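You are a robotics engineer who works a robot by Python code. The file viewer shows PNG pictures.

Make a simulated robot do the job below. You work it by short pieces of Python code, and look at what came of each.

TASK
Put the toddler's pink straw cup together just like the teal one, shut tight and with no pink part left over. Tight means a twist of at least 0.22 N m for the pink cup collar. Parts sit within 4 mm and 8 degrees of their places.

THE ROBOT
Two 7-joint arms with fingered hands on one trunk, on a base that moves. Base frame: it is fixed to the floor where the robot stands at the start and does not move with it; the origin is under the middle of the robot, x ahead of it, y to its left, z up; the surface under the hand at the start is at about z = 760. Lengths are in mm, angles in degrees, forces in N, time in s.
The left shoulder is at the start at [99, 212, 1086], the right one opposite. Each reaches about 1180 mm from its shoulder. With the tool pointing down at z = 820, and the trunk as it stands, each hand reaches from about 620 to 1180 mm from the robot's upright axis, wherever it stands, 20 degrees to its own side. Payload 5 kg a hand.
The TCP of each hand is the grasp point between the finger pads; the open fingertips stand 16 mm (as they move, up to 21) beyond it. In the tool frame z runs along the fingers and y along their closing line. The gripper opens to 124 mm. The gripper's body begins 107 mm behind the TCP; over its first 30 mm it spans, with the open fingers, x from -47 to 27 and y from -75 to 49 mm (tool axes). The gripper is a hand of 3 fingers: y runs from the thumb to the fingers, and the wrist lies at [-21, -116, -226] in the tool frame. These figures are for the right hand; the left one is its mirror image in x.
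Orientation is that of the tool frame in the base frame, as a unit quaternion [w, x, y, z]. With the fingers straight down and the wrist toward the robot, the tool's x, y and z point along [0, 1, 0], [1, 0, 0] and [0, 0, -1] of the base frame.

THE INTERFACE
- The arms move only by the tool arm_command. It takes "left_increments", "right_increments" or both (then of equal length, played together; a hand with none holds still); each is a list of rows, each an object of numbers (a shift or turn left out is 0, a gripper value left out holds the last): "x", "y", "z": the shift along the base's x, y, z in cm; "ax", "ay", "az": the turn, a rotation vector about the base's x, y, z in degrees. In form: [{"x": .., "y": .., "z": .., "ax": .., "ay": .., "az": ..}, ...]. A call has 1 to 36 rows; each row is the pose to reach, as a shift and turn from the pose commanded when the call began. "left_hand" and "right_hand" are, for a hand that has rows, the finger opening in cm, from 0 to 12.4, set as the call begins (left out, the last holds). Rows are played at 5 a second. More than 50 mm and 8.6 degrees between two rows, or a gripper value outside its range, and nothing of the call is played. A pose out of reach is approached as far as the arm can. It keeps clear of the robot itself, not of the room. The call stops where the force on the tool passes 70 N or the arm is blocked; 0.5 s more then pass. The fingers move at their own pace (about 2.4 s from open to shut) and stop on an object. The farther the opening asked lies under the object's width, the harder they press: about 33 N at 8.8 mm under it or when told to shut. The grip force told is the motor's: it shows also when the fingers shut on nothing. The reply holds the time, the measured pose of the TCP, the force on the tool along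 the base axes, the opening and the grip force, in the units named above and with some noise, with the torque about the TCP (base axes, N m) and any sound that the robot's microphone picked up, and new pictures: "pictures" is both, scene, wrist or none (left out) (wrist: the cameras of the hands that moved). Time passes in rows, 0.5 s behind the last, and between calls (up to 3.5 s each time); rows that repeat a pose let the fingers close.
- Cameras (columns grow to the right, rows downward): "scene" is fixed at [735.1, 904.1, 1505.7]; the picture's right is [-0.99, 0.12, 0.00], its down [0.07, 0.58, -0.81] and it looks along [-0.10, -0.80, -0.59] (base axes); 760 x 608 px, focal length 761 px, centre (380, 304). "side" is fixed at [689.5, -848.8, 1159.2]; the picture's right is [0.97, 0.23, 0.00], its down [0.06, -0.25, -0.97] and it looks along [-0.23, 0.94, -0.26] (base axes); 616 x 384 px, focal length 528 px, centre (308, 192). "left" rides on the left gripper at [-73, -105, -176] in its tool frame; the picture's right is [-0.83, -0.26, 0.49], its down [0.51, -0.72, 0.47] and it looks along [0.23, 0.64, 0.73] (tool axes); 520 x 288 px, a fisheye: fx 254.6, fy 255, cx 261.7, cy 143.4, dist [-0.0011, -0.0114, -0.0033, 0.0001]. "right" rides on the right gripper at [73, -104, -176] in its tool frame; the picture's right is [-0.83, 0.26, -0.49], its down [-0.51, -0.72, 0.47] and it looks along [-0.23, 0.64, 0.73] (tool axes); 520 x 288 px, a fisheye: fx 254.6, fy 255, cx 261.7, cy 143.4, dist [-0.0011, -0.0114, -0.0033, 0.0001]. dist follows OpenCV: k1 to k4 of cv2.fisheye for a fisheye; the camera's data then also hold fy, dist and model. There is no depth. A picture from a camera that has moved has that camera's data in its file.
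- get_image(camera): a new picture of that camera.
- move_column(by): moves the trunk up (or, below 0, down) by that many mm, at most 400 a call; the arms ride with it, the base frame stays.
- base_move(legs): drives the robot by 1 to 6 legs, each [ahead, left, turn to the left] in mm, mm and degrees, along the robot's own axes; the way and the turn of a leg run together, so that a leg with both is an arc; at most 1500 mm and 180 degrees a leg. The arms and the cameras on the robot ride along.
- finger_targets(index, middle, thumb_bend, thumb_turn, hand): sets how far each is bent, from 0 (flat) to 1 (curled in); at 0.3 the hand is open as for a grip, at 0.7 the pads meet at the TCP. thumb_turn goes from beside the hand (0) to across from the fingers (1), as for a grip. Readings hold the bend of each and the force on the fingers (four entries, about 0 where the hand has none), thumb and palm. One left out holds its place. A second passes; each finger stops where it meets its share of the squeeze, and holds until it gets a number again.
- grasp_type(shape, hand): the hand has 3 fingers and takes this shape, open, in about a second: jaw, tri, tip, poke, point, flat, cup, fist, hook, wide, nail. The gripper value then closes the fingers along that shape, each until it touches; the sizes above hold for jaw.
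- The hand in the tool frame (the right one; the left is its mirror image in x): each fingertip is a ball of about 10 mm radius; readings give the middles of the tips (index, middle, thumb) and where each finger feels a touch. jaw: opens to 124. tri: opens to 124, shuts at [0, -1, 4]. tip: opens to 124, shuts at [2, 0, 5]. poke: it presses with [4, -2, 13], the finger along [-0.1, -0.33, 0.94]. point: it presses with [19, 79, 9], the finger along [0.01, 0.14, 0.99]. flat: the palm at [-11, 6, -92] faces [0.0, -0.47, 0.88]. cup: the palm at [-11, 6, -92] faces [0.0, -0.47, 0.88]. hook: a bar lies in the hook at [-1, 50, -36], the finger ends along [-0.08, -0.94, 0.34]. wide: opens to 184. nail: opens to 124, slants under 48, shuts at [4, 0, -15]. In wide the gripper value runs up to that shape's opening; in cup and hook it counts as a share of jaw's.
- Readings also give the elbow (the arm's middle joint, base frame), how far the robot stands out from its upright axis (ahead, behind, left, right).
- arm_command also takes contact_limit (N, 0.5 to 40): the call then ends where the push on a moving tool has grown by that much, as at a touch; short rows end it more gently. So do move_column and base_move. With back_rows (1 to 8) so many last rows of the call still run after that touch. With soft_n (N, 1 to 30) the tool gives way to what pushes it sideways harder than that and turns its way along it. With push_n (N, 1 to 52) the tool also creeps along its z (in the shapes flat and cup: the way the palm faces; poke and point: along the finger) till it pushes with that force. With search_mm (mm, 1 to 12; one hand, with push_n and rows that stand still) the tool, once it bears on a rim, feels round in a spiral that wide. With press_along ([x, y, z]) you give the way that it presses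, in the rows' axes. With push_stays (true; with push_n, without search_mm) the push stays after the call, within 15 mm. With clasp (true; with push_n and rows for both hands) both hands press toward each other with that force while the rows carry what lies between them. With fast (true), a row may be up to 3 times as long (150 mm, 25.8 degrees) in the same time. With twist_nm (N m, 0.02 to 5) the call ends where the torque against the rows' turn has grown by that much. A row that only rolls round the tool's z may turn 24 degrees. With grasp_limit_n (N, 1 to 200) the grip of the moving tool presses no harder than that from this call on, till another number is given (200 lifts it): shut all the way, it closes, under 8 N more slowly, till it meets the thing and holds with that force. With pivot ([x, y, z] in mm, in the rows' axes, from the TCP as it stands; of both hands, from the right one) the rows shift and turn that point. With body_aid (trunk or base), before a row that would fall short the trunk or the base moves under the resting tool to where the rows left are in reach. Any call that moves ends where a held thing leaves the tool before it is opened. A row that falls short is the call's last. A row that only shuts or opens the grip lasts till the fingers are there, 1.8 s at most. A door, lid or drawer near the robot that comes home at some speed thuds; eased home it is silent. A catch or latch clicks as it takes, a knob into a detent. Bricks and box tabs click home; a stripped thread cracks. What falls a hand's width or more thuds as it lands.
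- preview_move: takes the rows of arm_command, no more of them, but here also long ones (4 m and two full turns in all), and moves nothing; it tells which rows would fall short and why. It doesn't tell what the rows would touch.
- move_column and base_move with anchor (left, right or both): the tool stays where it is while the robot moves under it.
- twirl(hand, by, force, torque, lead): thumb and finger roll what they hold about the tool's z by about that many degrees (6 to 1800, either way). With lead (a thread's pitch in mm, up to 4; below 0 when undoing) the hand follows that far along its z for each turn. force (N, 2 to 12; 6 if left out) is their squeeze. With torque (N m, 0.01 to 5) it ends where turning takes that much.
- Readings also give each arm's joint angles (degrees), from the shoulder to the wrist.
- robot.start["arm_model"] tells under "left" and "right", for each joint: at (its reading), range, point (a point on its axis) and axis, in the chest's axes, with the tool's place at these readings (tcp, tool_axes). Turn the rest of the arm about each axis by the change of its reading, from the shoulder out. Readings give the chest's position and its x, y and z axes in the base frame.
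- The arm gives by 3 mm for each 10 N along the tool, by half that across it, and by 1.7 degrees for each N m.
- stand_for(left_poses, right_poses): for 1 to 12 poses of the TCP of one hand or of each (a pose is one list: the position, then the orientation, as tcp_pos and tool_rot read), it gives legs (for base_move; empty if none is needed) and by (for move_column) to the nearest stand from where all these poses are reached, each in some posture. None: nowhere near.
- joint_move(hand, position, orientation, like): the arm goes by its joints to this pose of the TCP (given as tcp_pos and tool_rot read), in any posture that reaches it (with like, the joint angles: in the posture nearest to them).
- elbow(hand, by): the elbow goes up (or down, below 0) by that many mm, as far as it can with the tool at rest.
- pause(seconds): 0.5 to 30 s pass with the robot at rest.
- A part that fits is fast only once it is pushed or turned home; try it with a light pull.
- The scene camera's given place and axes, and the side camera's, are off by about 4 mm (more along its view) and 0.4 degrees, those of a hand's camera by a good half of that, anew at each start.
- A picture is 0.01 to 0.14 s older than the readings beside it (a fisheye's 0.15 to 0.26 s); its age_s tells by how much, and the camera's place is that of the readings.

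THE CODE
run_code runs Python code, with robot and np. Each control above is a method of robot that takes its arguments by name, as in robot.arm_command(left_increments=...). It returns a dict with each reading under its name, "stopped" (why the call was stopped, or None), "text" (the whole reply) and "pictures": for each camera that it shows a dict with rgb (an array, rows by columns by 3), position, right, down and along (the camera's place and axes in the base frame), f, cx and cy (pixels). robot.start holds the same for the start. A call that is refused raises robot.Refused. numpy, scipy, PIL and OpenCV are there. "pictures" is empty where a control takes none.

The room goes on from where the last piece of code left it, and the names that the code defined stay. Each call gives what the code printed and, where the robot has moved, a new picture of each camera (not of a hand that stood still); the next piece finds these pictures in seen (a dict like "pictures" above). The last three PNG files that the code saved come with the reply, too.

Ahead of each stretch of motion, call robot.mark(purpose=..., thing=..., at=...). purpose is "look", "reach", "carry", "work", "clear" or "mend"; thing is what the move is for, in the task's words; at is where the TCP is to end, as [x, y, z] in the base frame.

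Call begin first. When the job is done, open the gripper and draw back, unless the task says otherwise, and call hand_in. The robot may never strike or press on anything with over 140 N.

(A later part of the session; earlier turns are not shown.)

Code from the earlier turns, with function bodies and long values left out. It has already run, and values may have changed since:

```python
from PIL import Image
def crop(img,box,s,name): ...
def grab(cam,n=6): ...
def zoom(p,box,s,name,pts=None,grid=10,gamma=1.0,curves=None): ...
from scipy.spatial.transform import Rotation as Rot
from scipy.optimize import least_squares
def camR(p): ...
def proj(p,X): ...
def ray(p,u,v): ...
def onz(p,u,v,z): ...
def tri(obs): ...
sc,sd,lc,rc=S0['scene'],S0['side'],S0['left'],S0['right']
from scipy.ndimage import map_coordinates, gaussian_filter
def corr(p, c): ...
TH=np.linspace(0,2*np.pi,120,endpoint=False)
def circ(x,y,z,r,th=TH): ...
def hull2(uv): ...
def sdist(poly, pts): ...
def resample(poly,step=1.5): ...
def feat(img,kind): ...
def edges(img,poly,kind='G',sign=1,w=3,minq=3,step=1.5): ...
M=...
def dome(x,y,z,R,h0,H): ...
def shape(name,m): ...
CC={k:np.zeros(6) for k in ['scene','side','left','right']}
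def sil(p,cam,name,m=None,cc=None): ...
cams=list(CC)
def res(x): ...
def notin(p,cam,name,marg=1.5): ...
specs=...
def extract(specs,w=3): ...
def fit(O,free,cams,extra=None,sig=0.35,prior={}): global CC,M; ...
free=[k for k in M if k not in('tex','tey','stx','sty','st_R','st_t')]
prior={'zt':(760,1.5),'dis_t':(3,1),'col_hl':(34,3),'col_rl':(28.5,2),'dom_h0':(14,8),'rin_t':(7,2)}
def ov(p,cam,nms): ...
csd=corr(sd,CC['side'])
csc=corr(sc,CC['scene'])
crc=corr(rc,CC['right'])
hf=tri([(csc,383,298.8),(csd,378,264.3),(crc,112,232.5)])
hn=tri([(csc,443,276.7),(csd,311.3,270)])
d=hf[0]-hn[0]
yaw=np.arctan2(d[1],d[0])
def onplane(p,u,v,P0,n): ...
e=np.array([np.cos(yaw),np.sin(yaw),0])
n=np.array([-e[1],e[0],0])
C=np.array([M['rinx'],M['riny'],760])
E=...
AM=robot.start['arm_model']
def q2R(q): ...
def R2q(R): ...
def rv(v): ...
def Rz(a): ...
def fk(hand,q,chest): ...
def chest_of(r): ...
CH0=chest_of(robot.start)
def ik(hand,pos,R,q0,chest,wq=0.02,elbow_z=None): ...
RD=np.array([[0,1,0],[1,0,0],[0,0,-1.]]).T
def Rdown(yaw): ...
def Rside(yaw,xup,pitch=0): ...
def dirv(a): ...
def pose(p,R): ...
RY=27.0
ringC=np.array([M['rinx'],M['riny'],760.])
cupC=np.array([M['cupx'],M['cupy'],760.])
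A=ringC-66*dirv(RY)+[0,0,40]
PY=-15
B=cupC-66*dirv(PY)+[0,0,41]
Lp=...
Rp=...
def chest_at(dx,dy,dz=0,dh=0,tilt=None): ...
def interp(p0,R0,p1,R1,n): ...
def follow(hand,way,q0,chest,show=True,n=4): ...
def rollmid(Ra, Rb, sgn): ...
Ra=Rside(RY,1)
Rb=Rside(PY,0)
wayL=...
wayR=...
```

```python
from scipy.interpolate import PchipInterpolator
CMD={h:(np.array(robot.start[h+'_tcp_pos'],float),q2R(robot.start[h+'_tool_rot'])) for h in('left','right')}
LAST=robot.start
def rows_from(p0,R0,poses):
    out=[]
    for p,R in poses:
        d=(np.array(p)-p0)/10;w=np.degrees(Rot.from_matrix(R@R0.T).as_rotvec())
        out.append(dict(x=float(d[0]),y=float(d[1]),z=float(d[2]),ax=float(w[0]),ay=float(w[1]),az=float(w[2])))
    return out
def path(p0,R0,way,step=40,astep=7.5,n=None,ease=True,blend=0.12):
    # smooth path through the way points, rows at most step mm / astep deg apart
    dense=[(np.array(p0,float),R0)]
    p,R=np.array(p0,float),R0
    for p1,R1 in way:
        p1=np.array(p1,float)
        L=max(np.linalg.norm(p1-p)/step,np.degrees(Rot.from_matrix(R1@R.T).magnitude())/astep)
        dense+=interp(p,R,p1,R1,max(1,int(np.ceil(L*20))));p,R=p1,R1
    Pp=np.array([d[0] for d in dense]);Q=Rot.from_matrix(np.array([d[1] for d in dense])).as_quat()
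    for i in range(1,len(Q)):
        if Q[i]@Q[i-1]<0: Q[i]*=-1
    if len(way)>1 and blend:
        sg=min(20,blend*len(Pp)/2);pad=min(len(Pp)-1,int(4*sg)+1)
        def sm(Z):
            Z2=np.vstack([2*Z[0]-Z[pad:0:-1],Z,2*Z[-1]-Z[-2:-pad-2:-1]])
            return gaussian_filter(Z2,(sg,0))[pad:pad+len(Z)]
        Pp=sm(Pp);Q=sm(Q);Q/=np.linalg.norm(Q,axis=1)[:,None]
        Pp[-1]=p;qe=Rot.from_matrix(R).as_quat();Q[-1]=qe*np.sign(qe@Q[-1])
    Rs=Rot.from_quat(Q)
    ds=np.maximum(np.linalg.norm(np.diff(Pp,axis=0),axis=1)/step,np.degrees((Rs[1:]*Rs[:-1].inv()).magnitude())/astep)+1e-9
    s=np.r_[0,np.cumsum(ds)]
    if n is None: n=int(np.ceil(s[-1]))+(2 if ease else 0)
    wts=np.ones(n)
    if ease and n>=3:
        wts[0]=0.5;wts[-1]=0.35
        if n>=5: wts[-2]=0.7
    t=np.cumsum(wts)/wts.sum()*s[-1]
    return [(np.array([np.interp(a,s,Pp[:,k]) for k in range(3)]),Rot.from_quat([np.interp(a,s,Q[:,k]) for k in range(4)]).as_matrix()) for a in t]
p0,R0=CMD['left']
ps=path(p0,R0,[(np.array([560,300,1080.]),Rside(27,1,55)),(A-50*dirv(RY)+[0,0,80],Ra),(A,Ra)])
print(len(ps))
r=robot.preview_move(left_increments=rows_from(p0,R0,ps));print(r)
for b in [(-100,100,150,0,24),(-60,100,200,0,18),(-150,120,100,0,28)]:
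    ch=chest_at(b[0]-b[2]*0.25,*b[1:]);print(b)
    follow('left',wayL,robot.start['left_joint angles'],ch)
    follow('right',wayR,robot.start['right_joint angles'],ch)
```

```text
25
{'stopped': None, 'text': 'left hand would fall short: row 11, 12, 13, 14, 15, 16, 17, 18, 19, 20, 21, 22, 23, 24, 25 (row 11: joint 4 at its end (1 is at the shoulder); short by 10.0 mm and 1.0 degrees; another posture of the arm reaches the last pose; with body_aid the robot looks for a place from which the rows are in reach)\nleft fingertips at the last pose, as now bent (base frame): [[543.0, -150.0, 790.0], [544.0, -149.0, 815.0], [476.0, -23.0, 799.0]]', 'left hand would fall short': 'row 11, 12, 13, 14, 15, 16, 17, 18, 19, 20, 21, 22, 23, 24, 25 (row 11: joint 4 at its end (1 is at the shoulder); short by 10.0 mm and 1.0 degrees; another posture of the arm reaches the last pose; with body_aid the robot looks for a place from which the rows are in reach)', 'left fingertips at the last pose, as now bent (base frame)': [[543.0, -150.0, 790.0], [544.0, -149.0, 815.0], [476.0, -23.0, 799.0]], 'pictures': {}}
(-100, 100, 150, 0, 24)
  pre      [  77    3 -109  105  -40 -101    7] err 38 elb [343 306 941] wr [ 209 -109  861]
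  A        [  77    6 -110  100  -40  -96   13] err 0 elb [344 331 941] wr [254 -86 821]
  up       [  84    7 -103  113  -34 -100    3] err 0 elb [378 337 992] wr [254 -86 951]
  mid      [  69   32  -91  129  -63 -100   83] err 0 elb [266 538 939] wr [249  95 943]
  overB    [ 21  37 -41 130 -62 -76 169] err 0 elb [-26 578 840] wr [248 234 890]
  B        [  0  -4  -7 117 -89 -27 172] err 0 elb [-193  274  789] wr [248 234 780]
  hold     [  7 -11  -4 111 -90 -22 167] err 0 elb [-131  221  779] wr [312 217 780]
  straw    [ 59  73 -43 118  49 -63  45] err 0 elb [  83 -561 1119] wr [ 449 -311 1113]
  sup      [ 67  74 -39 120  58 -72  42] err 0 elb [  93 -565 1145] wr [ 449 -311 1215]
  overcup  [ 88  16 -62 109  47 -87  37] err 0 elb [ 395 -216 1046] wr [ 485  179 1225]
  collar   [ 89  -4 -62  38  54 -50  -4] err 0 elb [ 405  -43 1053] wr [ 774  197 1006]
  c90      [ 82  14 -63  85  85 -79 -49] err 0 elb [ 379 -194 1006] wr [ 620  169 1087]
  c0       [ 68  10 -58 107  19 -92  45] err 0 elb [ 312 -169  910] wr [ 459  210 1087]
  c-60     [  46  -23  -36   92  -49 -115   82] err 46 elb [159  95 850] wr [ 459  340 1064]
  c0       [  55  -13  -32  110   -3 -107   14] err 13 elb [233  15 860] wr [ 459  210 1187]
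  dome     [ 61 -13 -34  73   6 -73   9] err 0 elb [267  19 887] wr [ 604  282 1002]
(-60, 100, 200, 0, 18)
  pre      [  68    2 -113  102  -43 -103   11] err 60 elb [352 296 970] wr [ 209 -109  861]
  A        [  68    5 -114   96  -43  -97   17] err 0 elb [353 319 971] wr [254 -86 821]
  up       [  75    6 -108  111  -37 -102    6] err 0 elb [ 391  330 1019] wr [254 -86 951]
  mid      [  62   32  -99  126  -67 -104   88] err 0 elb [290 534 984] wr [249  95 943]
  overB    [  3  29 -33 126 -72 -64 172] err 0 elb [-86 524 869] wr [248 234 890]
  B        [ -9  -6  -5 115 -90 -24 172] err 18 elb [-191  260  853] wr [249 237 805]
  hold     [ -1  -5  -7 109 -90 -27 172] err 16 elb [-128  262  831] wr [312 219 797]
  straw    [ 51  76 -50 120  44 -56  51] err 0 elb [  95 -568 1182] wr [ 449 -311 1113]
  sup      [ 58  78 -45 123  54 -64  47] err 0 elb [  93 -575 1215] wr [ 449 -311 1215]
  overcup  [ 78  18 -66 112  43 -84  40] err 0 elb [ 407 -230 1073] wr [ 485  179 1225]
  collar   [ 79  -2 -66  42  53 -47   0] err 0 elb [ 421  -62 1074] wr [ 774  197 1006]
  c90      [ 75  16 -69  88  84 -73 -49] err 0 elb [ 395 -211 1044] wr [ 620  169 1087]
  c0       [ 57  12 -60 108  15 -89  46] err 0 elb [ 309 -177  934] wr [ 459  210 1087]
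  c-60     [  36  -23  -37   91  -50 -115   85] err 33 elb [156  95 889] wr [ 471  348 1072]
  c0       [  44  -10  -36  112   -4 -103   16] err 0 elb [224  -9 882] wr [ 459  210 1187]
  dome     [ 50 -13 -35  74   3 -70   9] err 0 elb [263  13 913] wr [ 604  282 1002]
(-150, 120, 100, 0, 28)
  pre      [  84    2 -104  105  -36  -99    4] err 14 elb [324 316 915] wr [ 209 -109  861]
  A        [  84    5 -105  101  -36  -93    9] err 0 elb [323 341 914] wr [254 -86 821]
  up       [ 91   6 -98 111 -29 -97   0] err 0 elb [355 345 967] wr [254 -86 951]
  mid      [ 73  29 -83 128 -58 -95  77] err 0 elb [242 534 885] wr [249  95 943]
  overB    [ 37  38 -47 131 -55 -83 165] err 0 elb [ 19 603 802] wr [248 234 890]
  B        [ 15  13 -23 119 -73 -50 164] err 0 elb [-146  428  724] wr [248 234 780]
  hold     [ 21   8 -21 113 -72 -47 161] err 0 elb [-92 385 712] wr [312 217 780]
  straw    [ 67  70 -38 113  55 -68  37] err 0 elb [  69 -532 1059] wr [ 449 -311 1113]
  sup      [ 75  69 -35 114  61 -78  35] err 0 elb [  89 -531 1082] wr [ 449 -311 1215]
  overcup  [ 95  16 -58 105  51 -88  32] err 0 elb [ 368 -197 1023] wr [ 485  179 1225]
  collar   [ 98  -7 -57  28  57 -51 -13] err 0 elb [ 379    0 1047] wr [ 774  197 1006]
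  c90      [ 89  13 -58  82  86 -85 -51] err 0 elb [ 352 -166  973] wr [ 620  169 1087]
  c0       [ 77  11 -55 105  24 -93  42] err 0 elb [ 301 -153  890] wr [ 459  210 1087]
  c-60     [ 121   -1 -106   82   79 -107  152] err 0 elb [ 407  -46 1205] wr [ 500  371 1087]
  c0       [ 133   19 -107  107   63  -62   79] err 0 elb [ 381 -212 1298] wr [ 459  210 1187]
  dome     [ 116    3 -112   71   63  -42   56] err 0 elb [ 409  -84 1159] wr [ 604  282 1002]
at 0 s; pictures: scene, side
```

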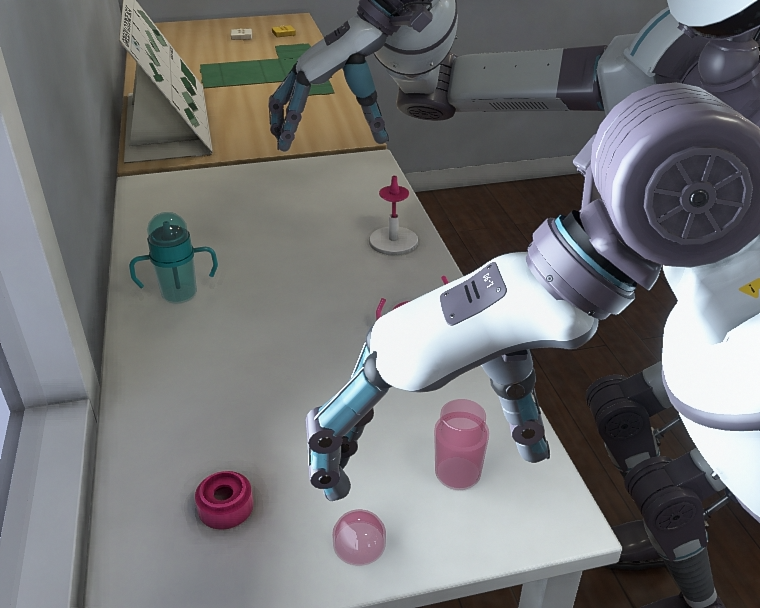

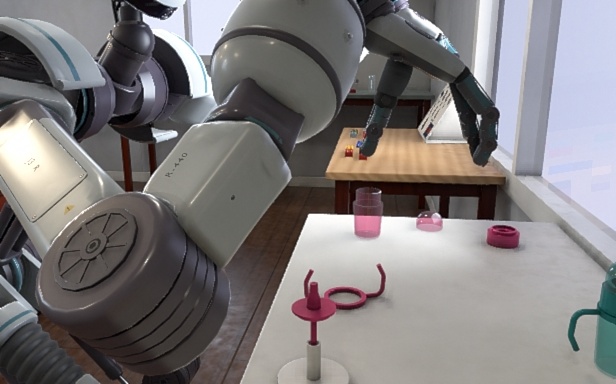

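```python
def tobase(b,way):
    # express world targets as seen from the present stand if the robot stood at b
    Rb_=Rz(b[2]);return [(Rb_.T@(np.array(p,float)-[b[0],b[1],0])+[-5.2,-0.6,0],Rb_.T@R) for _,p,R in way]
def mkL(PY,h=35):
    A=ringC-66*dirv(RY)+[0,0,h];B=cupC-66*dirv(PY)+[0,0,80.5-h];Ra=Rside(RY,1);Rb=Rside(PY,0);Rm=rollmid(Ra,Rb,1)
    return [('via',[520,250,1050],Rside(35,1,45)),('pre',A-40*dirv(RY)+[0,0,50],Ra),('A',A,Ra),('up',A+[0,0,120],Ra),('mid',(A+B)/2+[20,0,150],Rm),('overB',B+[0,0,100],Rb),('B',B,Rb),('hold',cupC+[0,0,48],Rside(PY,0,12))]
def mkR():
    return [('sup',[565,-290,990],Rdown(-10)),('straw',[565,-290,888],Rdown(-10)),('sup',[565,-290,990],Rdown(-10)),('overcup',[560,270,1000],Rdown(35)),('in',[560,270,888],Rdown(35)),('collar',[849,288,781],Rdown(25)),('c90',[560,270,920],Rdown(110)),('c0',[560,270,862],Rdown(20)),('c-40',[560,270,862],Rdown(-40)),('c0',[560,270,962],Rdown(20)),('dome',[694,358,777],Rdown(30))]
import time
t0=time.time()
for b in [(-200,130,0),(-200,130,8),(-230,150,5),(-260,150,10),(-170,100,0)]:
    print(b)
    for PY in (-20,0):
        wl=tobase(b,mkL(PY));wr=tobase(b,[mkR()[0]]*len(wl))
        r=robot.preview_move(left_increments=rows_from(*CMD['left'],wl),right_increments=rows_from(*CMD['right'],wr))
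        print('  L',PY,[l[:230] for l in r['text'].split('\n') if 'fingertips' not in l])
    r=robot.preview_move(right_increments=rows_from(*CMD['right'],tobase(b,mkR())))
    print('  R',[l[:230] for l in r['text'].split('\n') if 'fingertips' not in l])
print(time.time()-t0)
```

```text
(-200, 130, 0)
  L -20 ['every row is in reach']
  L 0 ['every row is in reach']
  R ['every row is in reach']
(-200, 130, 8)
  L -20 ['every row is in reach']
  L 0 ['every row is in reach']
  R ['every row is in reach']
(-230, 150, 5)
  L -20 ['every row is in reach']
  L 0 ['every row is in reach']
  R ['every row is in reach']
(-260, 150, 10)
  L -20 ['every row is in reach']
  L 0 ['every row is in reach']
  R ['every row is in reach']
(-170, 100, 0)
  L -20 ['every row is in reach']
  L 0 ['every row is in reach']
  R ['every row is in reach']
6.962854623794556
at 0 s; pictures: scene, side
```

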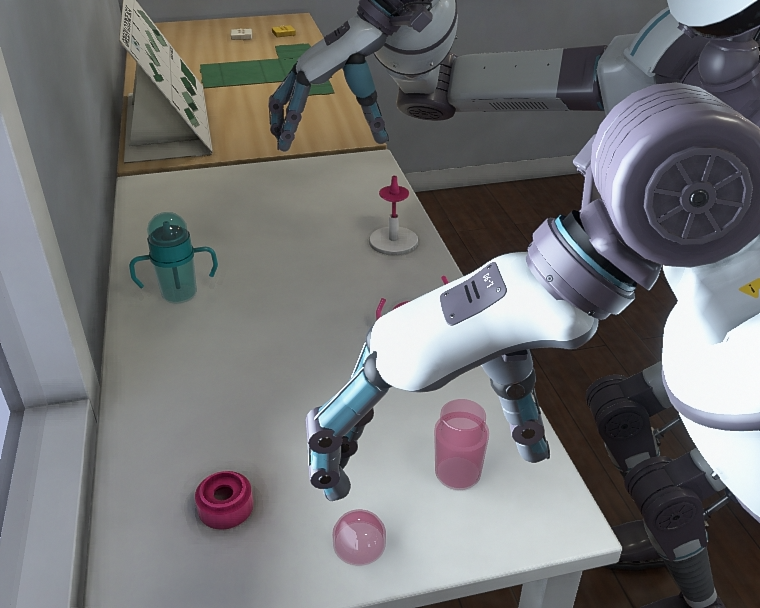

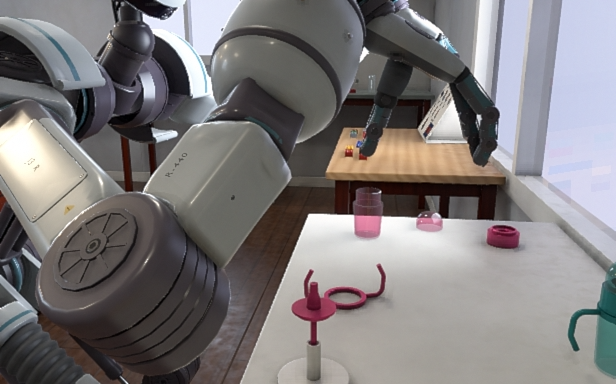

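```python
def edge_x(y): return 417.5+(243.45-y)*(523.18-398.68)/(405.48+686.33)
def tabdist(p):
    dx=max(0,(edge_x(p[1])-p[0])*0.9935);dz=max(0,p[2]-760,660-p[2]);dy=max(0,p[1]-410)
    return np.sqrt(dx*dx+dz*dz+dy*dy)
def elbow_circle(hand,p,R,ch):
    S=ch[1]@np.array(AM[hand]['point'][1])+ch[0];W=np.array(p)+R@np.array([21 if hand=='left' else -21,-116,-226])
    l1=np.linalg.norm(np.array(AM[hand]['point'][3])-AM[hand]['point'][1]);l2=np.linalg.norm(np.array(AM[hand]['point'][5])-AM[hand]['point'][3])
    D=np.linalg.norm(W-S);u=(W-S)/D;a=(l1*l1-l2*l2+D*D)/(2*D);r=np.sqrt(max(0,l1*l1-a*a))
    e1=np.cross(u,[0,0,1.]);e1/=np.linalg.norm(e1);e2=np.cross(e1,u)
    return [S+a*u+r*(np.cos(t)*e1+np.sin(t)*e2) for t in TH],W
for b in [(-200,130,0),(-220,130,6),(-250,140,8),(-260,110,10)]:
    ch=chest_at(b[0],b[1],0,b[2]);print(b)
    for nm,p,R in mkL(-12):
        E,W=elbow_circle('left',p,R,ch);print('   ',nm,'min elbow-table %.0f'%min(tabdist(e) for e in E),'wrist-table %.0f'%tabdist(W),end=';')
    print()
b=(-250,140,8);ch=chest_at(b[0],b[1],0,b[2])
follow('left',mkL(-12),robot.start['left_joint angles'],ch,n=8);follow('right',mkR(),robot.start['right_joint angles'],ch,n=6)
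```

```text
(-200, 130, 0)
    via min elbow-table 119 wrist-table 472;    pre min elbow-table 121 wrist-table 261;    A min elbow-table 118 wrist-table 208;    up min elbow-table 119 wrist-table 267;    mid min elbow-table 176 wrist-table 228;    overB min elbow-table 321 wrist-table 210;    B min elbow-table 308 wrist-table 171;    hold min elbow-table 293 wrist-table 130;
(-220, 130, 6)
    via min elbow-table 155 wrist-table 472;    pre min elbow-table 156 wrist-table 261;    A min elbow-table 154 wrist-table 208;    up min elbow-table 155 wrist-table 267;    mid min elbow-table 202 wrist-table 228;    overB min elbow-table 334 wrist-table 210;    B min elbow-table 322 wrist-table 171;    hold min elbow-table 304 wrist-table 130;
(-250, 140, 8)
    via min elbow-table 186 wrist-table 472;    pre min elbow-table 189 wrist-table 261;    A min elbow-table 186 wrist-table 208;    up min elbow-table 187 wrist-table 267;    mid min elbow-table 225 wrist-table 228;    overB min elbow-table 345 wrist-table 210;    B min elbow-table 334 wrist-table 171;    hold min elbow-table 314 wrist-table 130;
(-260, 110, 10)
    via min elbow-table 206 wrist-table 472;    pre min elbow-table 203 wrist-table 261;    A min elbow-table 202 wrist-table 208;    up min elbow-table 202 wrist-table 267;    mid min elbow-table 246 wrist-table 228;    overB min elbow-table 363 wrist-table 210;    B min elbow-table 350 wrist-table 171;    hold min elbow-table 328 wrist-table 130;
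  via      [107  25 -49 117  40 -93 -12] err 0 elb [222 602 964] wr [ 335  262 1225]
  pre      [100  -6 -97  99 -26 -89  -1] err 0 elb [254 337 877] wr [ 218 -104  866]
  A        [ 99  -4 -99  94 -28 -83   4] err 0 elb [248 354 863] wr [254 -86 816]
  up       [105  -4 -91 101 -20 -87  -4] err 0 elb [272 356 917] wr [254 -86 936]
  mid      [ 83  14 -71 116 -52 -81  70] err 0 elb [164 493 774] wr [269  87 916]
  overB    [ 57  17 -44 124 -50 -79 145] err 0 elb [ -3 504 661] wr [251 218 884]
  B        [ 52  19 -46 117 -57 -73 157] err 0 elb [-49 514 648] wr [251 218 784]
  hold     [ 59  14 -44 112 -44 -78 143] err 0 elb [ 18 485 664] wr [316 204 834]
  sup      [ 98  74 -39 104  63 -86  39] err 0 elb [  91 -484 1037] wr [ 447 -291 1215]
  straw    [ 88  77 -43 106  60 -74  44] err 0 elb [  64 -495 1027] wr [ 447 -291 1113]
  sup      [ 98  74 -39 104  63 -86  39] err 0 elb [  91 -484 1037] wr [ 447 -291 1215]
  overcup  [113  26 -55  98  59 -90  33] err 0 elb [ 340 -173 1005] wr [ 477  186 1225]
  in       [105  28 -58 101  53 -83  34] err 0 elb [ 319 -192  944] wr [ 477  186 1113]
  collar   [115  -1 -57  22  54 -54   2] err 0 elb [ 346   46 1015] wr [ 753  220 1006]
  c90      [108  19 -50  75  93 -94 -50] err 0 elb [ 341 -125  965] wr [ 620  169 1145]
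  c0       [ 98  23 -53 102  39 -93  45] err 0 elb [ 309 -159  894] wr [ 459  210 1087]
  c-40     [ 129   18  -93   92   60 -107  118] err 0 elb [ 359 -104 1103] wr [ 458  328 1087]
  c0       [134  31 -87 101  66 -76  61] err 0 elb [ 332 -212 1143] wr [ 459  210 1187]
  dome     [121  16 -91  68  64 -55  39] err 0 elb [ 359  -85 1040] wr [ 604  282 1002]
at 0 s; pictures: none, as the robot has not moved
```

```python
def show(r,hands=('left','right')):
    global LAST
    LAST=r
    print('stopped:',r['stopped'],'t',r.get('t'))
    for l in r['text'].split('\n'):
        k=l.split(':')[0]
        if k.startswith('left') and 'left' not in hands: continue
        if k.startswith('right') and 'right' not in hands: continue
        if k in('t','stands out','chest axes','trunk travel left (down, up)'): continue
        print('  ',l)
def sync(r,hands=('left','right')):
    for h in hands: CMD[h]=(np.array(r[h+'_tcp_pos'],float),q2R(r[h+'_tool_rot']))
robot.mark(purpose='reach',thing='pink handle ring',at=[507,-87,795])
r=robot.base_move(legs=[[-217,144,7]]);show(r);sync(r)
S1={c:grab(c,5) for c in ['scene','side','left','right']}
```

```text
stopped: None t 2.5
   left_tcp_pos: [362.3, 738.7, 1095.0]
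   left_tool_rot: [0.0, 0.664, 0.748, 0.0]
   left_contact_force: [-0.1, -0.3, 0.3]
   left_torque: [0.0, 0.05, 0.0]
   left_width: 123.5
   left_grasp_force: 0.1
   left_shape: jaw
   left_bend: [0.3, 0.3, 0.3, 0.97]
   left_finger forces: [0.0, 0.0, 0.0, 0.1, 0.1, 0.1]
   left_fingertips: [[-8.7, 71.7, 3.6], [15.6, 70.8, 4.9], [-0.3, -72.8, 1.5]]
   left_joint angles: [83.2, 65.9, -0.6, 107.3, 69.6, -106.1, 16.7]
   left_elbow: [-33.0, 805.0, 978.0]
   right_tcp_pos: [468.4, 61.8, 1032.0]
   right_tool_rot: [-0.001, 0.665, 0.747, 0.0]
   right_contact_force: [0.6, -0.7, 0.3]
   right_torque: [0.02, 0.03, 0.01]
   right_width: 123.8
   right_grasp_force: 0.0
   right_shape: jaw
   right_bend: [0.3, 0.3, 0.3, 0.97]
   right_finger forces: [0.1, 0.0, 0.1, 0.1, 0.0, 0.0]
   right_fingertips: [[9.1, 71.4, 3.2], [-16.4, 72.1, 4.2], [0.5, -72.1, 1.9]]
   right_joint angles: [105.4, 39.4, -39.5, 124.1, 56.4, -115.2, 57.4]
   right_elbow: [303.9, -311.6, 977.2]
   robot x, y, heading: [-223.6, 127.3, 6.7]
   chest position: [-140.4, 139.3, 1097.8]
at 3 s; pictures: scene, right, left, side
```

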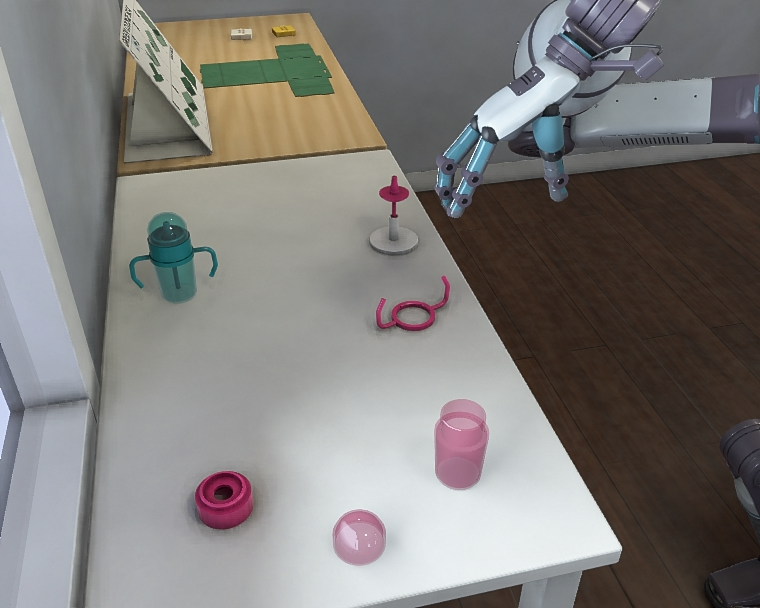

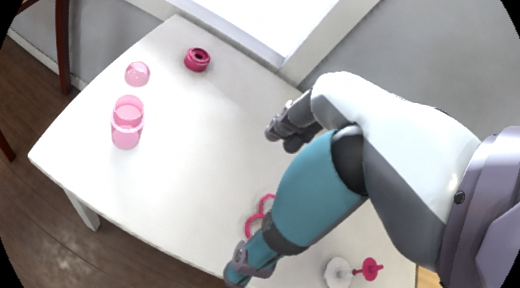

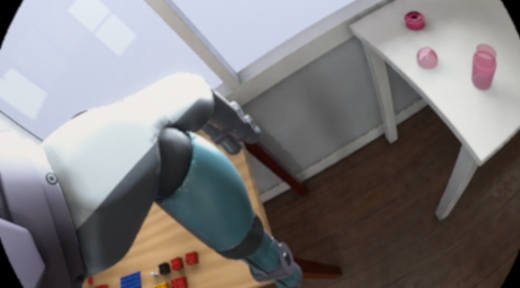

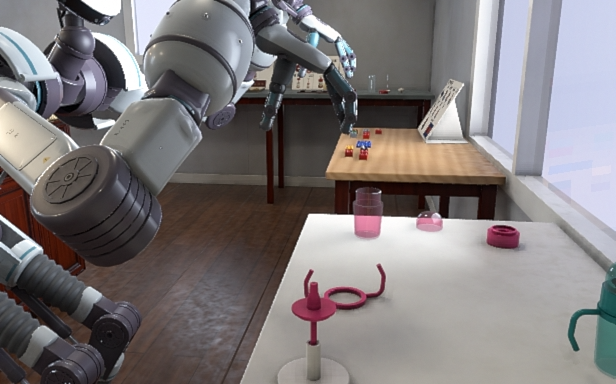

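```python
for i in range(3): 
    p=robot.get_image(camera='right')['pictures']['right'];print(p['position'],p['along']*100)
sc1,sd1,lc1,rc1=[S1[c] for c in['scene','side','left','right']]
specs2=specs+[(sc1,'scene','ring','pink',1,lambda e:~((e[:,0]<397)&(e[:,1]>317))&~((e[:,0]>428)&(e[:,1]<313))),(sc1,'scene','ringin','pink',-1,lambda e:e[:,1]>317),
(rc1,'right','collar','G',1,None),(rc1,'right','dome','G',1,None),(rc1,'right','cupbody','G',1,lambda e:e[:,1]>116),(rc1,'right','cupneck','G',1,lambda e:e[:,1]<106),
(rc1,'right','disc','G',1,lambda e:np.abs(e[:,1]-269)>4),
(lc1,'left','collar','G',1,None),(lc1,'left','dome','G',1,None),(lc1,'left','cupbody','G',1,lambda e:e[:,1]>60),(lc1,'left','cupneck','G',1,lambda e:e[:,1]<50)]
for it in range(3):
    O=extract(specs2,w=3 if it<2 else 2)
    out=fit(O,free,cams,prior=prior)
print(out);print(CC)
print([(cam,nm,len(e),float(np.round(np.median(sdist(sil(p,cam,nm),e)),2)),float(np.round(np.std(sdist(sil(p,cam,nm),e)),2))) for p,cam,nm,e in O])
HP=np.array([(36,3.3),(54,3.3),(61,6),(65,13),(66.3,35),(57,57.5)])
def handle(c,yaw,up=1,n=5):
    t=np.linspace(0,len(HP)-1,(len(HP)-1)*n+1);r=np.interp(t,range(len(HP)),HP[:,0]);z=np.interp(t,range(len(HP)),HP[:,1])
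    return [np.array(c)+s*r[:,None]*dirv(yaw)+up*z[:,None]*[0,0,1] for s in(1,-1)]
ringC=np.array([M['rinx'],M['riny'],M['zt']])
zoom(sc1,(365,265,465,345),11,'a.png',curves=ov(sc1,'scene',['ring','ringin'])+[proj(corr(sc1,CC['scene']),h) for h in handle(ringC,27)])
zoom(rc1,(100,40,220,160),8,'b.png',curves=ov(rc1,'right',['cupbody','cuptop','collar','dome']))
zoom(rc1,(230,180,400,288),7,'c.png',curves=ov(rc1,'right',['disc','ring'])+[proj(corr(rc1,CC['right']),h) for h in handle(ringC,27)])
```

```text
[ 357.7  121.3 1209.7] [ 66.23 -15.56 -73.28]
[ 357.7  121.3 1209.7] [ 66.23 -15.56 -73.28]
[ 357.7  121.3 1209.7] [ 66.23 -15.56 -73.28]
{'zt': (761.4, 1.1), 'cupx': (561.5, 1.4), 'cupy': (271.0, 1.3), 'cup_rb': (27.8, 0.2), 'cup_rs': (33.0, 0.2), 'cup_hs': (69.6, 1.8), 'cup_rn': (25.8, 0.3), 'cup_ht': (101.5, 0.5), 'colx': (849.1, 1.5), 'coly': (289.8, 1.4), 'col_R': (32.1, 0.2), 'col_H': (26.7, 0.6), 'col_rl': (27.5, 1.9), 'col_hl': (29.4, 0.9), 'col_rh': (11.5, 0.3), 'domx': (695.3, 1.5), 'domy': (359.6, 1.4), 'dom_R': (30.2, 0.2), 'dom_h0': (11.0, 1.9), 'dom_H': (40.8, 1.2), 'rinx': (567.6, 1.3), 'riny': (-56.0, 1.2), 'rin_ro': (36.5, 0.2), 'rin_ri': (27.3, 0.4), 'rin_t': (5.0, 0.4), 'dis_r': (25.8, 0.2), 'dis_z': (101.4, 0.6), 'dis_t': (3.0, 0.5), 'disx': (567.6, 1.3), 'disy': (-287.2, 1.3)}
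{'scene': array([ 0.46,  5.41,  6.94,  0.25,  0.3 , -0.04]), 'side': array([ 4.66,  0.61,  7.55,  0.1 , -0.06,  0.46]), 'left': array([ 0.99, -1.58,  1.74, -0.12,  0.15, -0.14]), 'right': array([-0.25,  0.55, -3.54, -0.05,  0.18, -0.01])}
[('scene', 'cupbody', 107, 0.19, 0.39), ('scene', 'cupneck', 42, 0.11, 0.32), ('scene', 'collar', 123, 0.08, 0.43), ('scene', 'dome', 117, 0.22, 0.25), ('scene', 'disc', 33, -0.1, 0.18), ('scene', 'colhole', 18, 0.06, 0.22), ('side', 'cupbody', 40, -0.68, 0.27), ('side', 'cupbody', 13, 0.24, 0.15), ('side', 'cupneck', 19, 0.23, 0.35), ('side', 'collar', 64, -0.18, 0.26), ('side', 'dome', 30, 0.57, 0.45), ('side', 'disc', 34, 0.01, 0.24), ('side', 'ring', 51, -0.06, 0.32), ('side', 'ringin', 21, -0.19, 0.43), ('right', 'ring', 59, 0.28, 0.24), ('right', 'collar', 59, 0.01, 0.34), ('left', 'collar', 62, 0.03, 0.25), ('left', 'dome', 64, -0.14, 0.12), ('left', 'cupbody', 35, 0.07, 0.16), ('left', 'cupneck', 26, -0.01, 0.17), ('scene', 'ring', 67, -0.31, 0.4), ('scene', 'ringin', 26, 0.02, 0.1), ('right', 'collar', 53, 0.05, 0.23), ('right', 'dome', 56, -0.13, 0.13), ('right', 'cupbody', 58, -0.23, 0.43), ('right', 'cupneck', 28, -0.3, 0.24), ('right', 'disc', 31, 0.09, 0.15), ('left', 'collar', 43, -0.05, 0.2), ('left', 'dome', 47, -0.11, 0.16), ('left', 'cupbody', 49, -0.3, 0.2), ('left', 'cupneck', 17, 0.01, 0.08)]
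at 3 s; pictures: a.png, b.png, c.png
```

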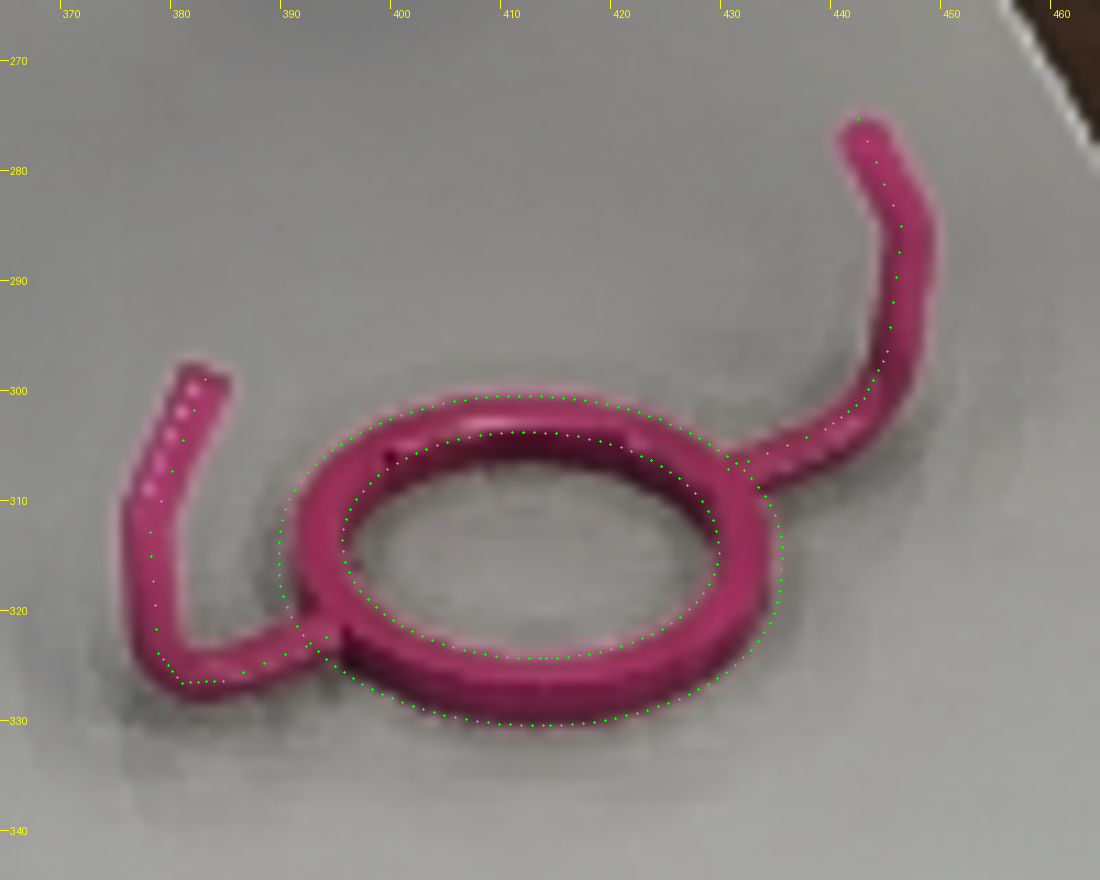

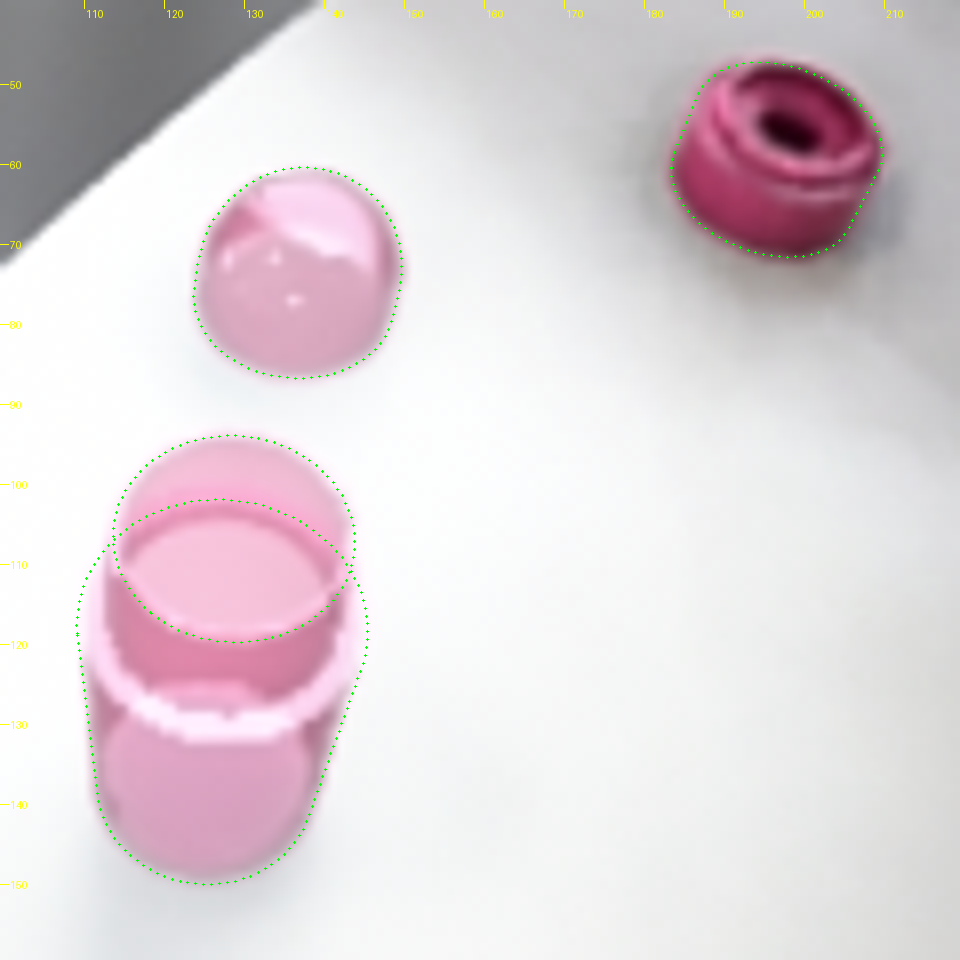

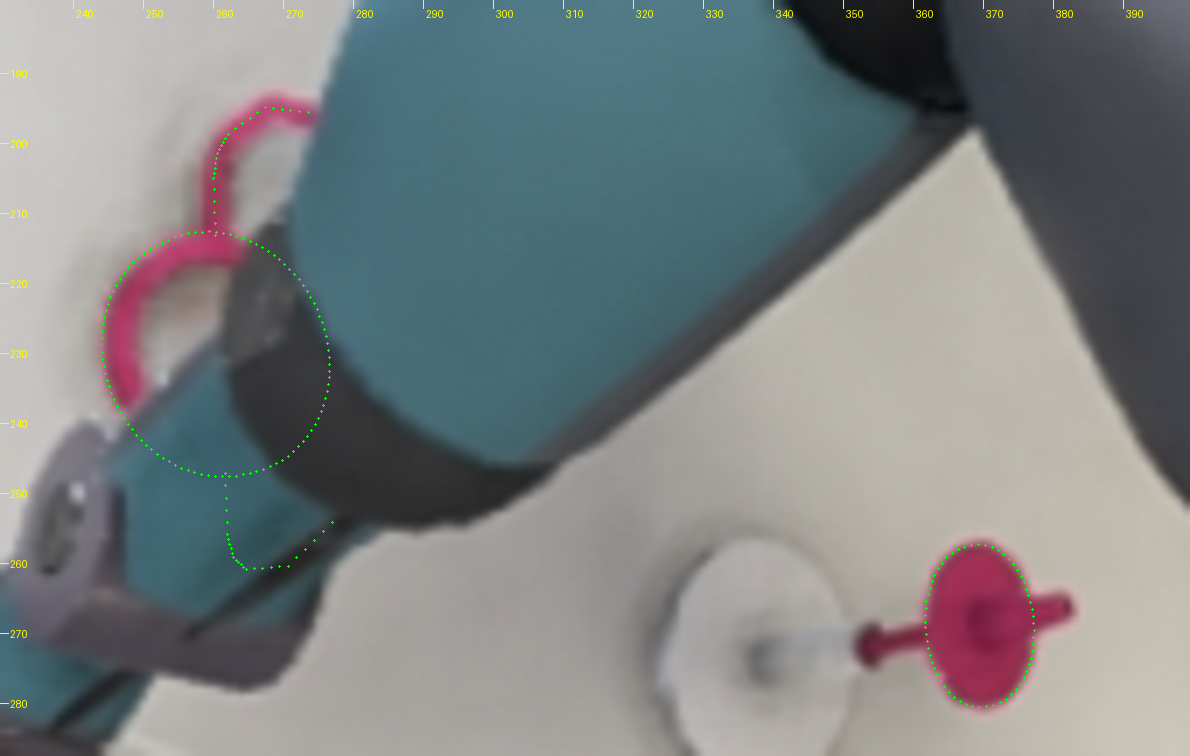

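```python
M.update(rin_ro=35,rin_t=7,rin_ri=27.5)
ZT=760.5
ringC=np.array([567.0,-56.6,ZT]);cupC=np.array([561.0,270.8,ZT])
RY=27.0;Ra=Rside(RY,1);H=35
A=ringC-65*dirv(RY)+[0,0,H]
def handpts(hand,p,R,op=124):
    s=-1 if hand=='left' else 1;w=op/2+10
    L=[((9,w,4),10),((-16,w,5),10),((0,-w,2),10),((14,w*0.4+48,-45),13),((-21,w*0.4+48,-45),14),((18,45,-92),13),((-24,45,-92),13),((0,-70,-50),15),((-10,-55,-110),30),((-10,15,-110),27),((-21,-50,-150),42),((73,-104,-176),25),((-21,-116,-226),70)]
    return [(p+R@(np.array(a)*[s,1,1]),r) for a,r in L]
def cyld(p,c,r,z1): return np.hypot(max(0,np.hypot(p[0]-c[0],p[1]-c[1])-r),max(0,p[2]-z1))
def clear(hand,ps,op=124,objs=()):
    out={'table':min((round(float(tabdist(q)-r)),i,j) for i,(p,R) in enumerate(ps) for j,(q,r) in enumerate(handpts(hand,p,R,op)))}
    for nm,c,rr,z1 in objs: out[nm]=min((round(float(cyld(q,c,rr,z1)-r)),i,j) for i,(p,R) in enumerate(ps) for j,(q,r) in enumerate(handpts(hand,p,R,op)))
    return out
OB=[('cup',cupC,34,864),('ring',ringC,70,820),('straw',[567,-287],45,895)]
pre=A-42*dirv(RY)+[0,0,22]
pl=path(*CMD['left'],[([430,330,1030],Rside(50,1,50)),(pre-25*dirv(RY)+[0,20,50],Rside(RY,1,8)),(pre,Ra)],step=45,astep=7.5)
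print(len(pl),clear('left',pl,60,OB))
SY=-10
pr=path(*CMD['right'],[([567,-287,985],Rdown(SY))],n=13);pr+= [pr[-1]]*(len(pl)-len(pr))
print(clear('right',pr,124,OB))
print(min(np.linalg.norm(a-b)-ra-rb for l,r_ in zip(pl,pr) for a,ra in handpts('left',*l) for b,rb in handpts('right',*r_)))
print(robot.preview_move(left_increments=rows_from(*CMD['left'],pl),right_increments=rows_from(*CMD['right'],pr))['text'])
print(np.array([p for p,R in pl]).round().T)
```

```text
23 {'table': (31, 22, 3), 'cup': (139, 12, 0), 'ring': (30, 21, 0), 'straw': (90, 22, 4)}
{'table': (210, 12, 1), 'cup': (228, 0, 0), 'ring': (172, 6, 0), 'straw': (79, 11, 1)}
125.64436403589278
every row is in reach
left fingertips at the last pose, as now bent (base frame): [[506.0, -166.0, 808.0], [507.0, -166.0, 833.0], [440.0, -40.0, 817.0]]
right fingertips at the last pose, as now bent (base frame): [[638.0, -291.0, 983.0], [635.0, -315.0, 982.0], [496.0, -275.0, 985.0]]
[[ 366.  373.  379.  386.  393.  400.  407.  414.  420.  426.  430.  433.  435.  437.  438.  440.  442.  444.  446.  449.  457.  466.  472.]
 [ 718.  676.  635.  593.  552.  510.  469.  427.  386.  345.  304.  264.  224.  184.  144.  105.   65.   25.  -15.  -53.  -85. -100. -105.]
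 [1092. 1085. 1078. 1072. 1065. 1059. 1052. 1045. 1038. 1030. 1018. 1005.  990.  974.  959.  944.  929.  914.  898.  881.  855.  830.  818.]]
at 3 s; pictures: scene, side
```

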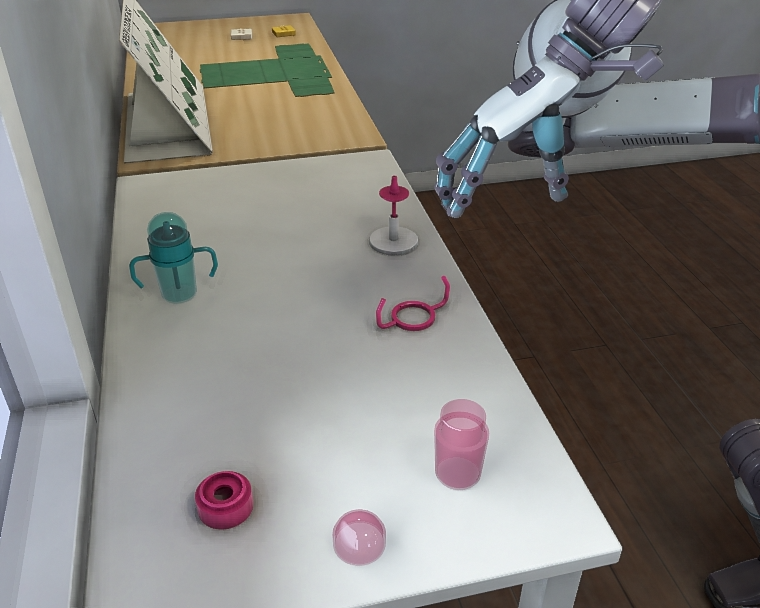

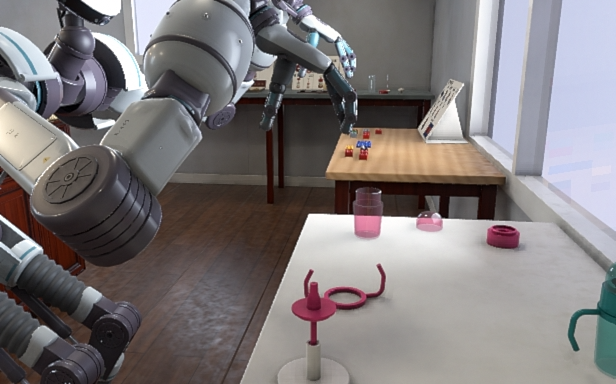

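```python
def go(left=None,right=None,quiet=False,**kw):
    a={}
    if left is not None: a['left_increments']=rows_from(*CMD['left'],left)
    if right is not None: a['right_increments']=rows_from(*CMD['right'],right)
    r=robot.arm_command(**a,**kw)
    hs=[h for h,v in(('left',left),('right',right)) if v is not None]
    for h,v in(('left',left),('right',right)):
        if v is None: continue
        CMD[h]=(np.array(v[-1][0],float),v[-1][1])
        dp=np.array(r[h+'_tcp_pos'])-CMD[h][0];dr=np.degrees(Rot.from_matrix(q2R(r[h+'_tool_rot'])@CMD[h][1].T).as_rotvec())
        print(h,'meas-cmd',dp.round(1),dr.round(2))
        if r['stopped'] or kw.get('push_n') or kw.get('soft_n') or np.linalg.norm(dp)>5: sync(r,[h]);print('  (synced)')
    global LAST
    LAST=r
    if not quiet: show(r,hs)
    return r
robot.mark(purpose='reach',thing='pink handle ring',at=[float(v) for v in pre])
r=robot.grasp_type(shape='tri',hand='right');print(r['right_fingertips'])
r=go(left=pl,right=pr,left_hand=5.0,right_hand=5.0)
S2={c:grab(c,5) for c in ['scene','side','left','right']}
```

```text
[[11.7, 71.2, 3.9], [-12.7, 71.9, 5.6], [0.5, -72.1, 1.9]]
left meas-cmd [ 0.1  0.4 -1.1] [ 0.2  -0.12  0.17]
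right meas-cmd [-0.2  1.4  3.1] [0.09 0.07 0.18]
stopped: None t 8.7
   left_tcp_pos: [471.8, -104.8, 816.4]
   left_tool_rot: [-0.167, 0.686, 0.165, 0.688]
   left_contact_force: [0.7, 0.4, 0.2]
   left_torque: [-0.01, 0.02, -0.01]
   left_width: 49.2
   left_grasp_force: 0.0
   left_shape: jaw
   left_bend: [0.54, 0.54, 0.54, 1.0]
   left_finger forces: [0.0, 0.0, 0.0, 0.0, 0.0, 0.0]
   left_fingertips: [[-7.8, 34.7, 5.2], [15.1, 34.3, 5.3], [0.0, -35.2, 3.8]]
   left_joint angles: [98.0, -3.6, -98.9, 102.0, -28.9, -91.2, 0.2]
   left_elbow: [272.5, 335.9, 860.4]
   right_tcp_pos: [566.8, -285.6, 988.1]
   right_tool_rot: [-0.001, 0.765, 0.644, 0.0]
   right_contact_force: [0.5, 0.5, 0.0]
   right_torque: [0.02, 0.03, -0.01]
   right_width: 50.0
   right_grasp_force: 0.0
   right_shape: tri
   right_bend: [0.54, 0.54, 0.53, 1.0]
   right_finger forces: [0.0, 0.1, 0.1, 0.1, 0.0, 0.0]
   right_fingertips: [[12.5, 34.1, 4.6], [-13.6, 34.0, 4.7], [0.6, -36.1, 2.7]]
   right_joint angles: [101.6, 75.0, -45.2, 107.3, 64.4, -85.0, 42.5]
   right_elbow: [97.9, -503.5, 1046.6]
   left joints allow a turn about the tool's z of: [100.0, -120.0]
   right joints allow a turn about the tool's z of: [140.0, -190.0]
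   robot x, y, heading: [-223.7, 127.4, 6.7]
   chest position: [-140.3, 139.3, 1096.7]
at 9 s; pictures: scene, right, left, side
```

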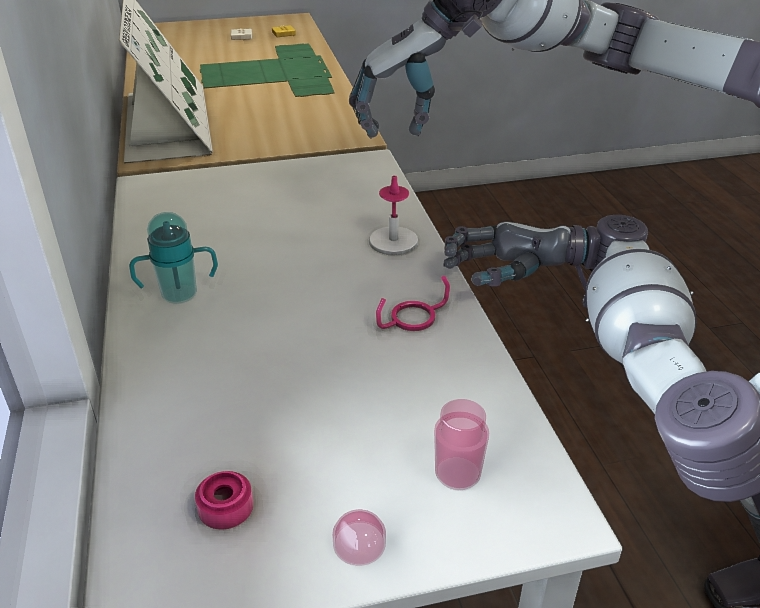

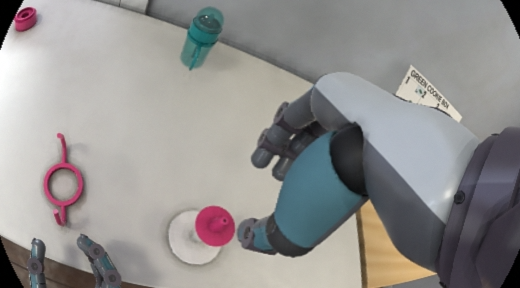

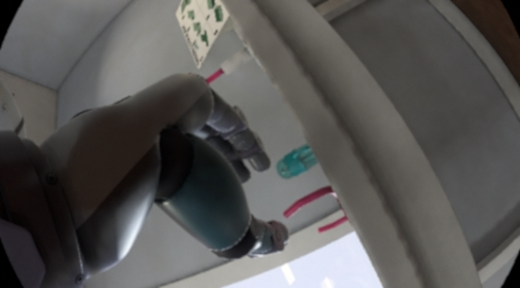

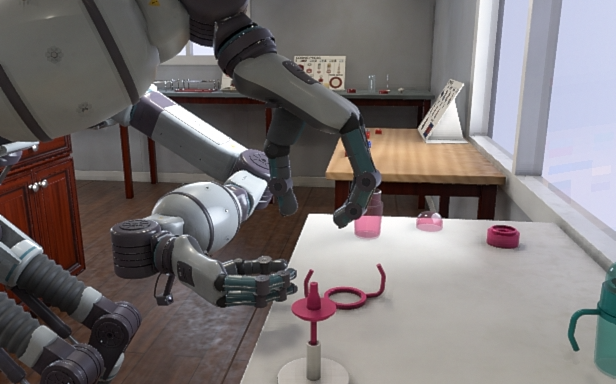

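```python
def tips(r,h):
    p=np.array(r[h+'_tcp_pos']);R=q2R(r[h+'_tool_rot']);return [p+R@np.array(t) for t in r[h+'_fingertips']]
def ball(c,X,rad=10):
    o=np.array(c['position']);d=(X-o)/np.linalg.norm(X-o);a=np.cross(d,[0,0.1,1]);a/=np.linalg.norm(a);b=np.cross(d,a)
    return proj(c,X+rad*(np.cos(TH[::3])[:,None]*a+np.sin(TH[::3])[:,None]*b))
def ringcurves(c,C,yaw,up=1): return [proj(c,h) for h in handle(C,yaw,up)]+[proj(c,circ(C[0],C[1],C[2]+up*z,rr)) for z,rr in((7,34.5),(7,27.5))]
cs={k:corr(S2[k],CC[k]) for k in S2}
T=tips(r,'left')+tips(r,'right')
zoom(S2['scene'],(370,215,540,340),7,'a.png',curves=ringcurves(cs['scene'],ringC,RY)+[ball(cs['scene'],t) for t in T],gamma=0.7)
zoom(S2['left'],(220,130,360,260),8,'b.png',curves=ringcurves(cs['left'],ringC,RY)+[ball(cs['left'],t) for t in T[:3]],gamma=0.6)
zoom(S2['right'],(10,120,290,288),4.5,'c.png',curves=ringcurves(cs['right'],ringC,RY)+[ball(cs['right'],t) for t in T]+ov(S2['right'],'right',['disc']),gamma=0.8)
```

```text
at 9 s; pictures: a.png, b.png, c.png
```

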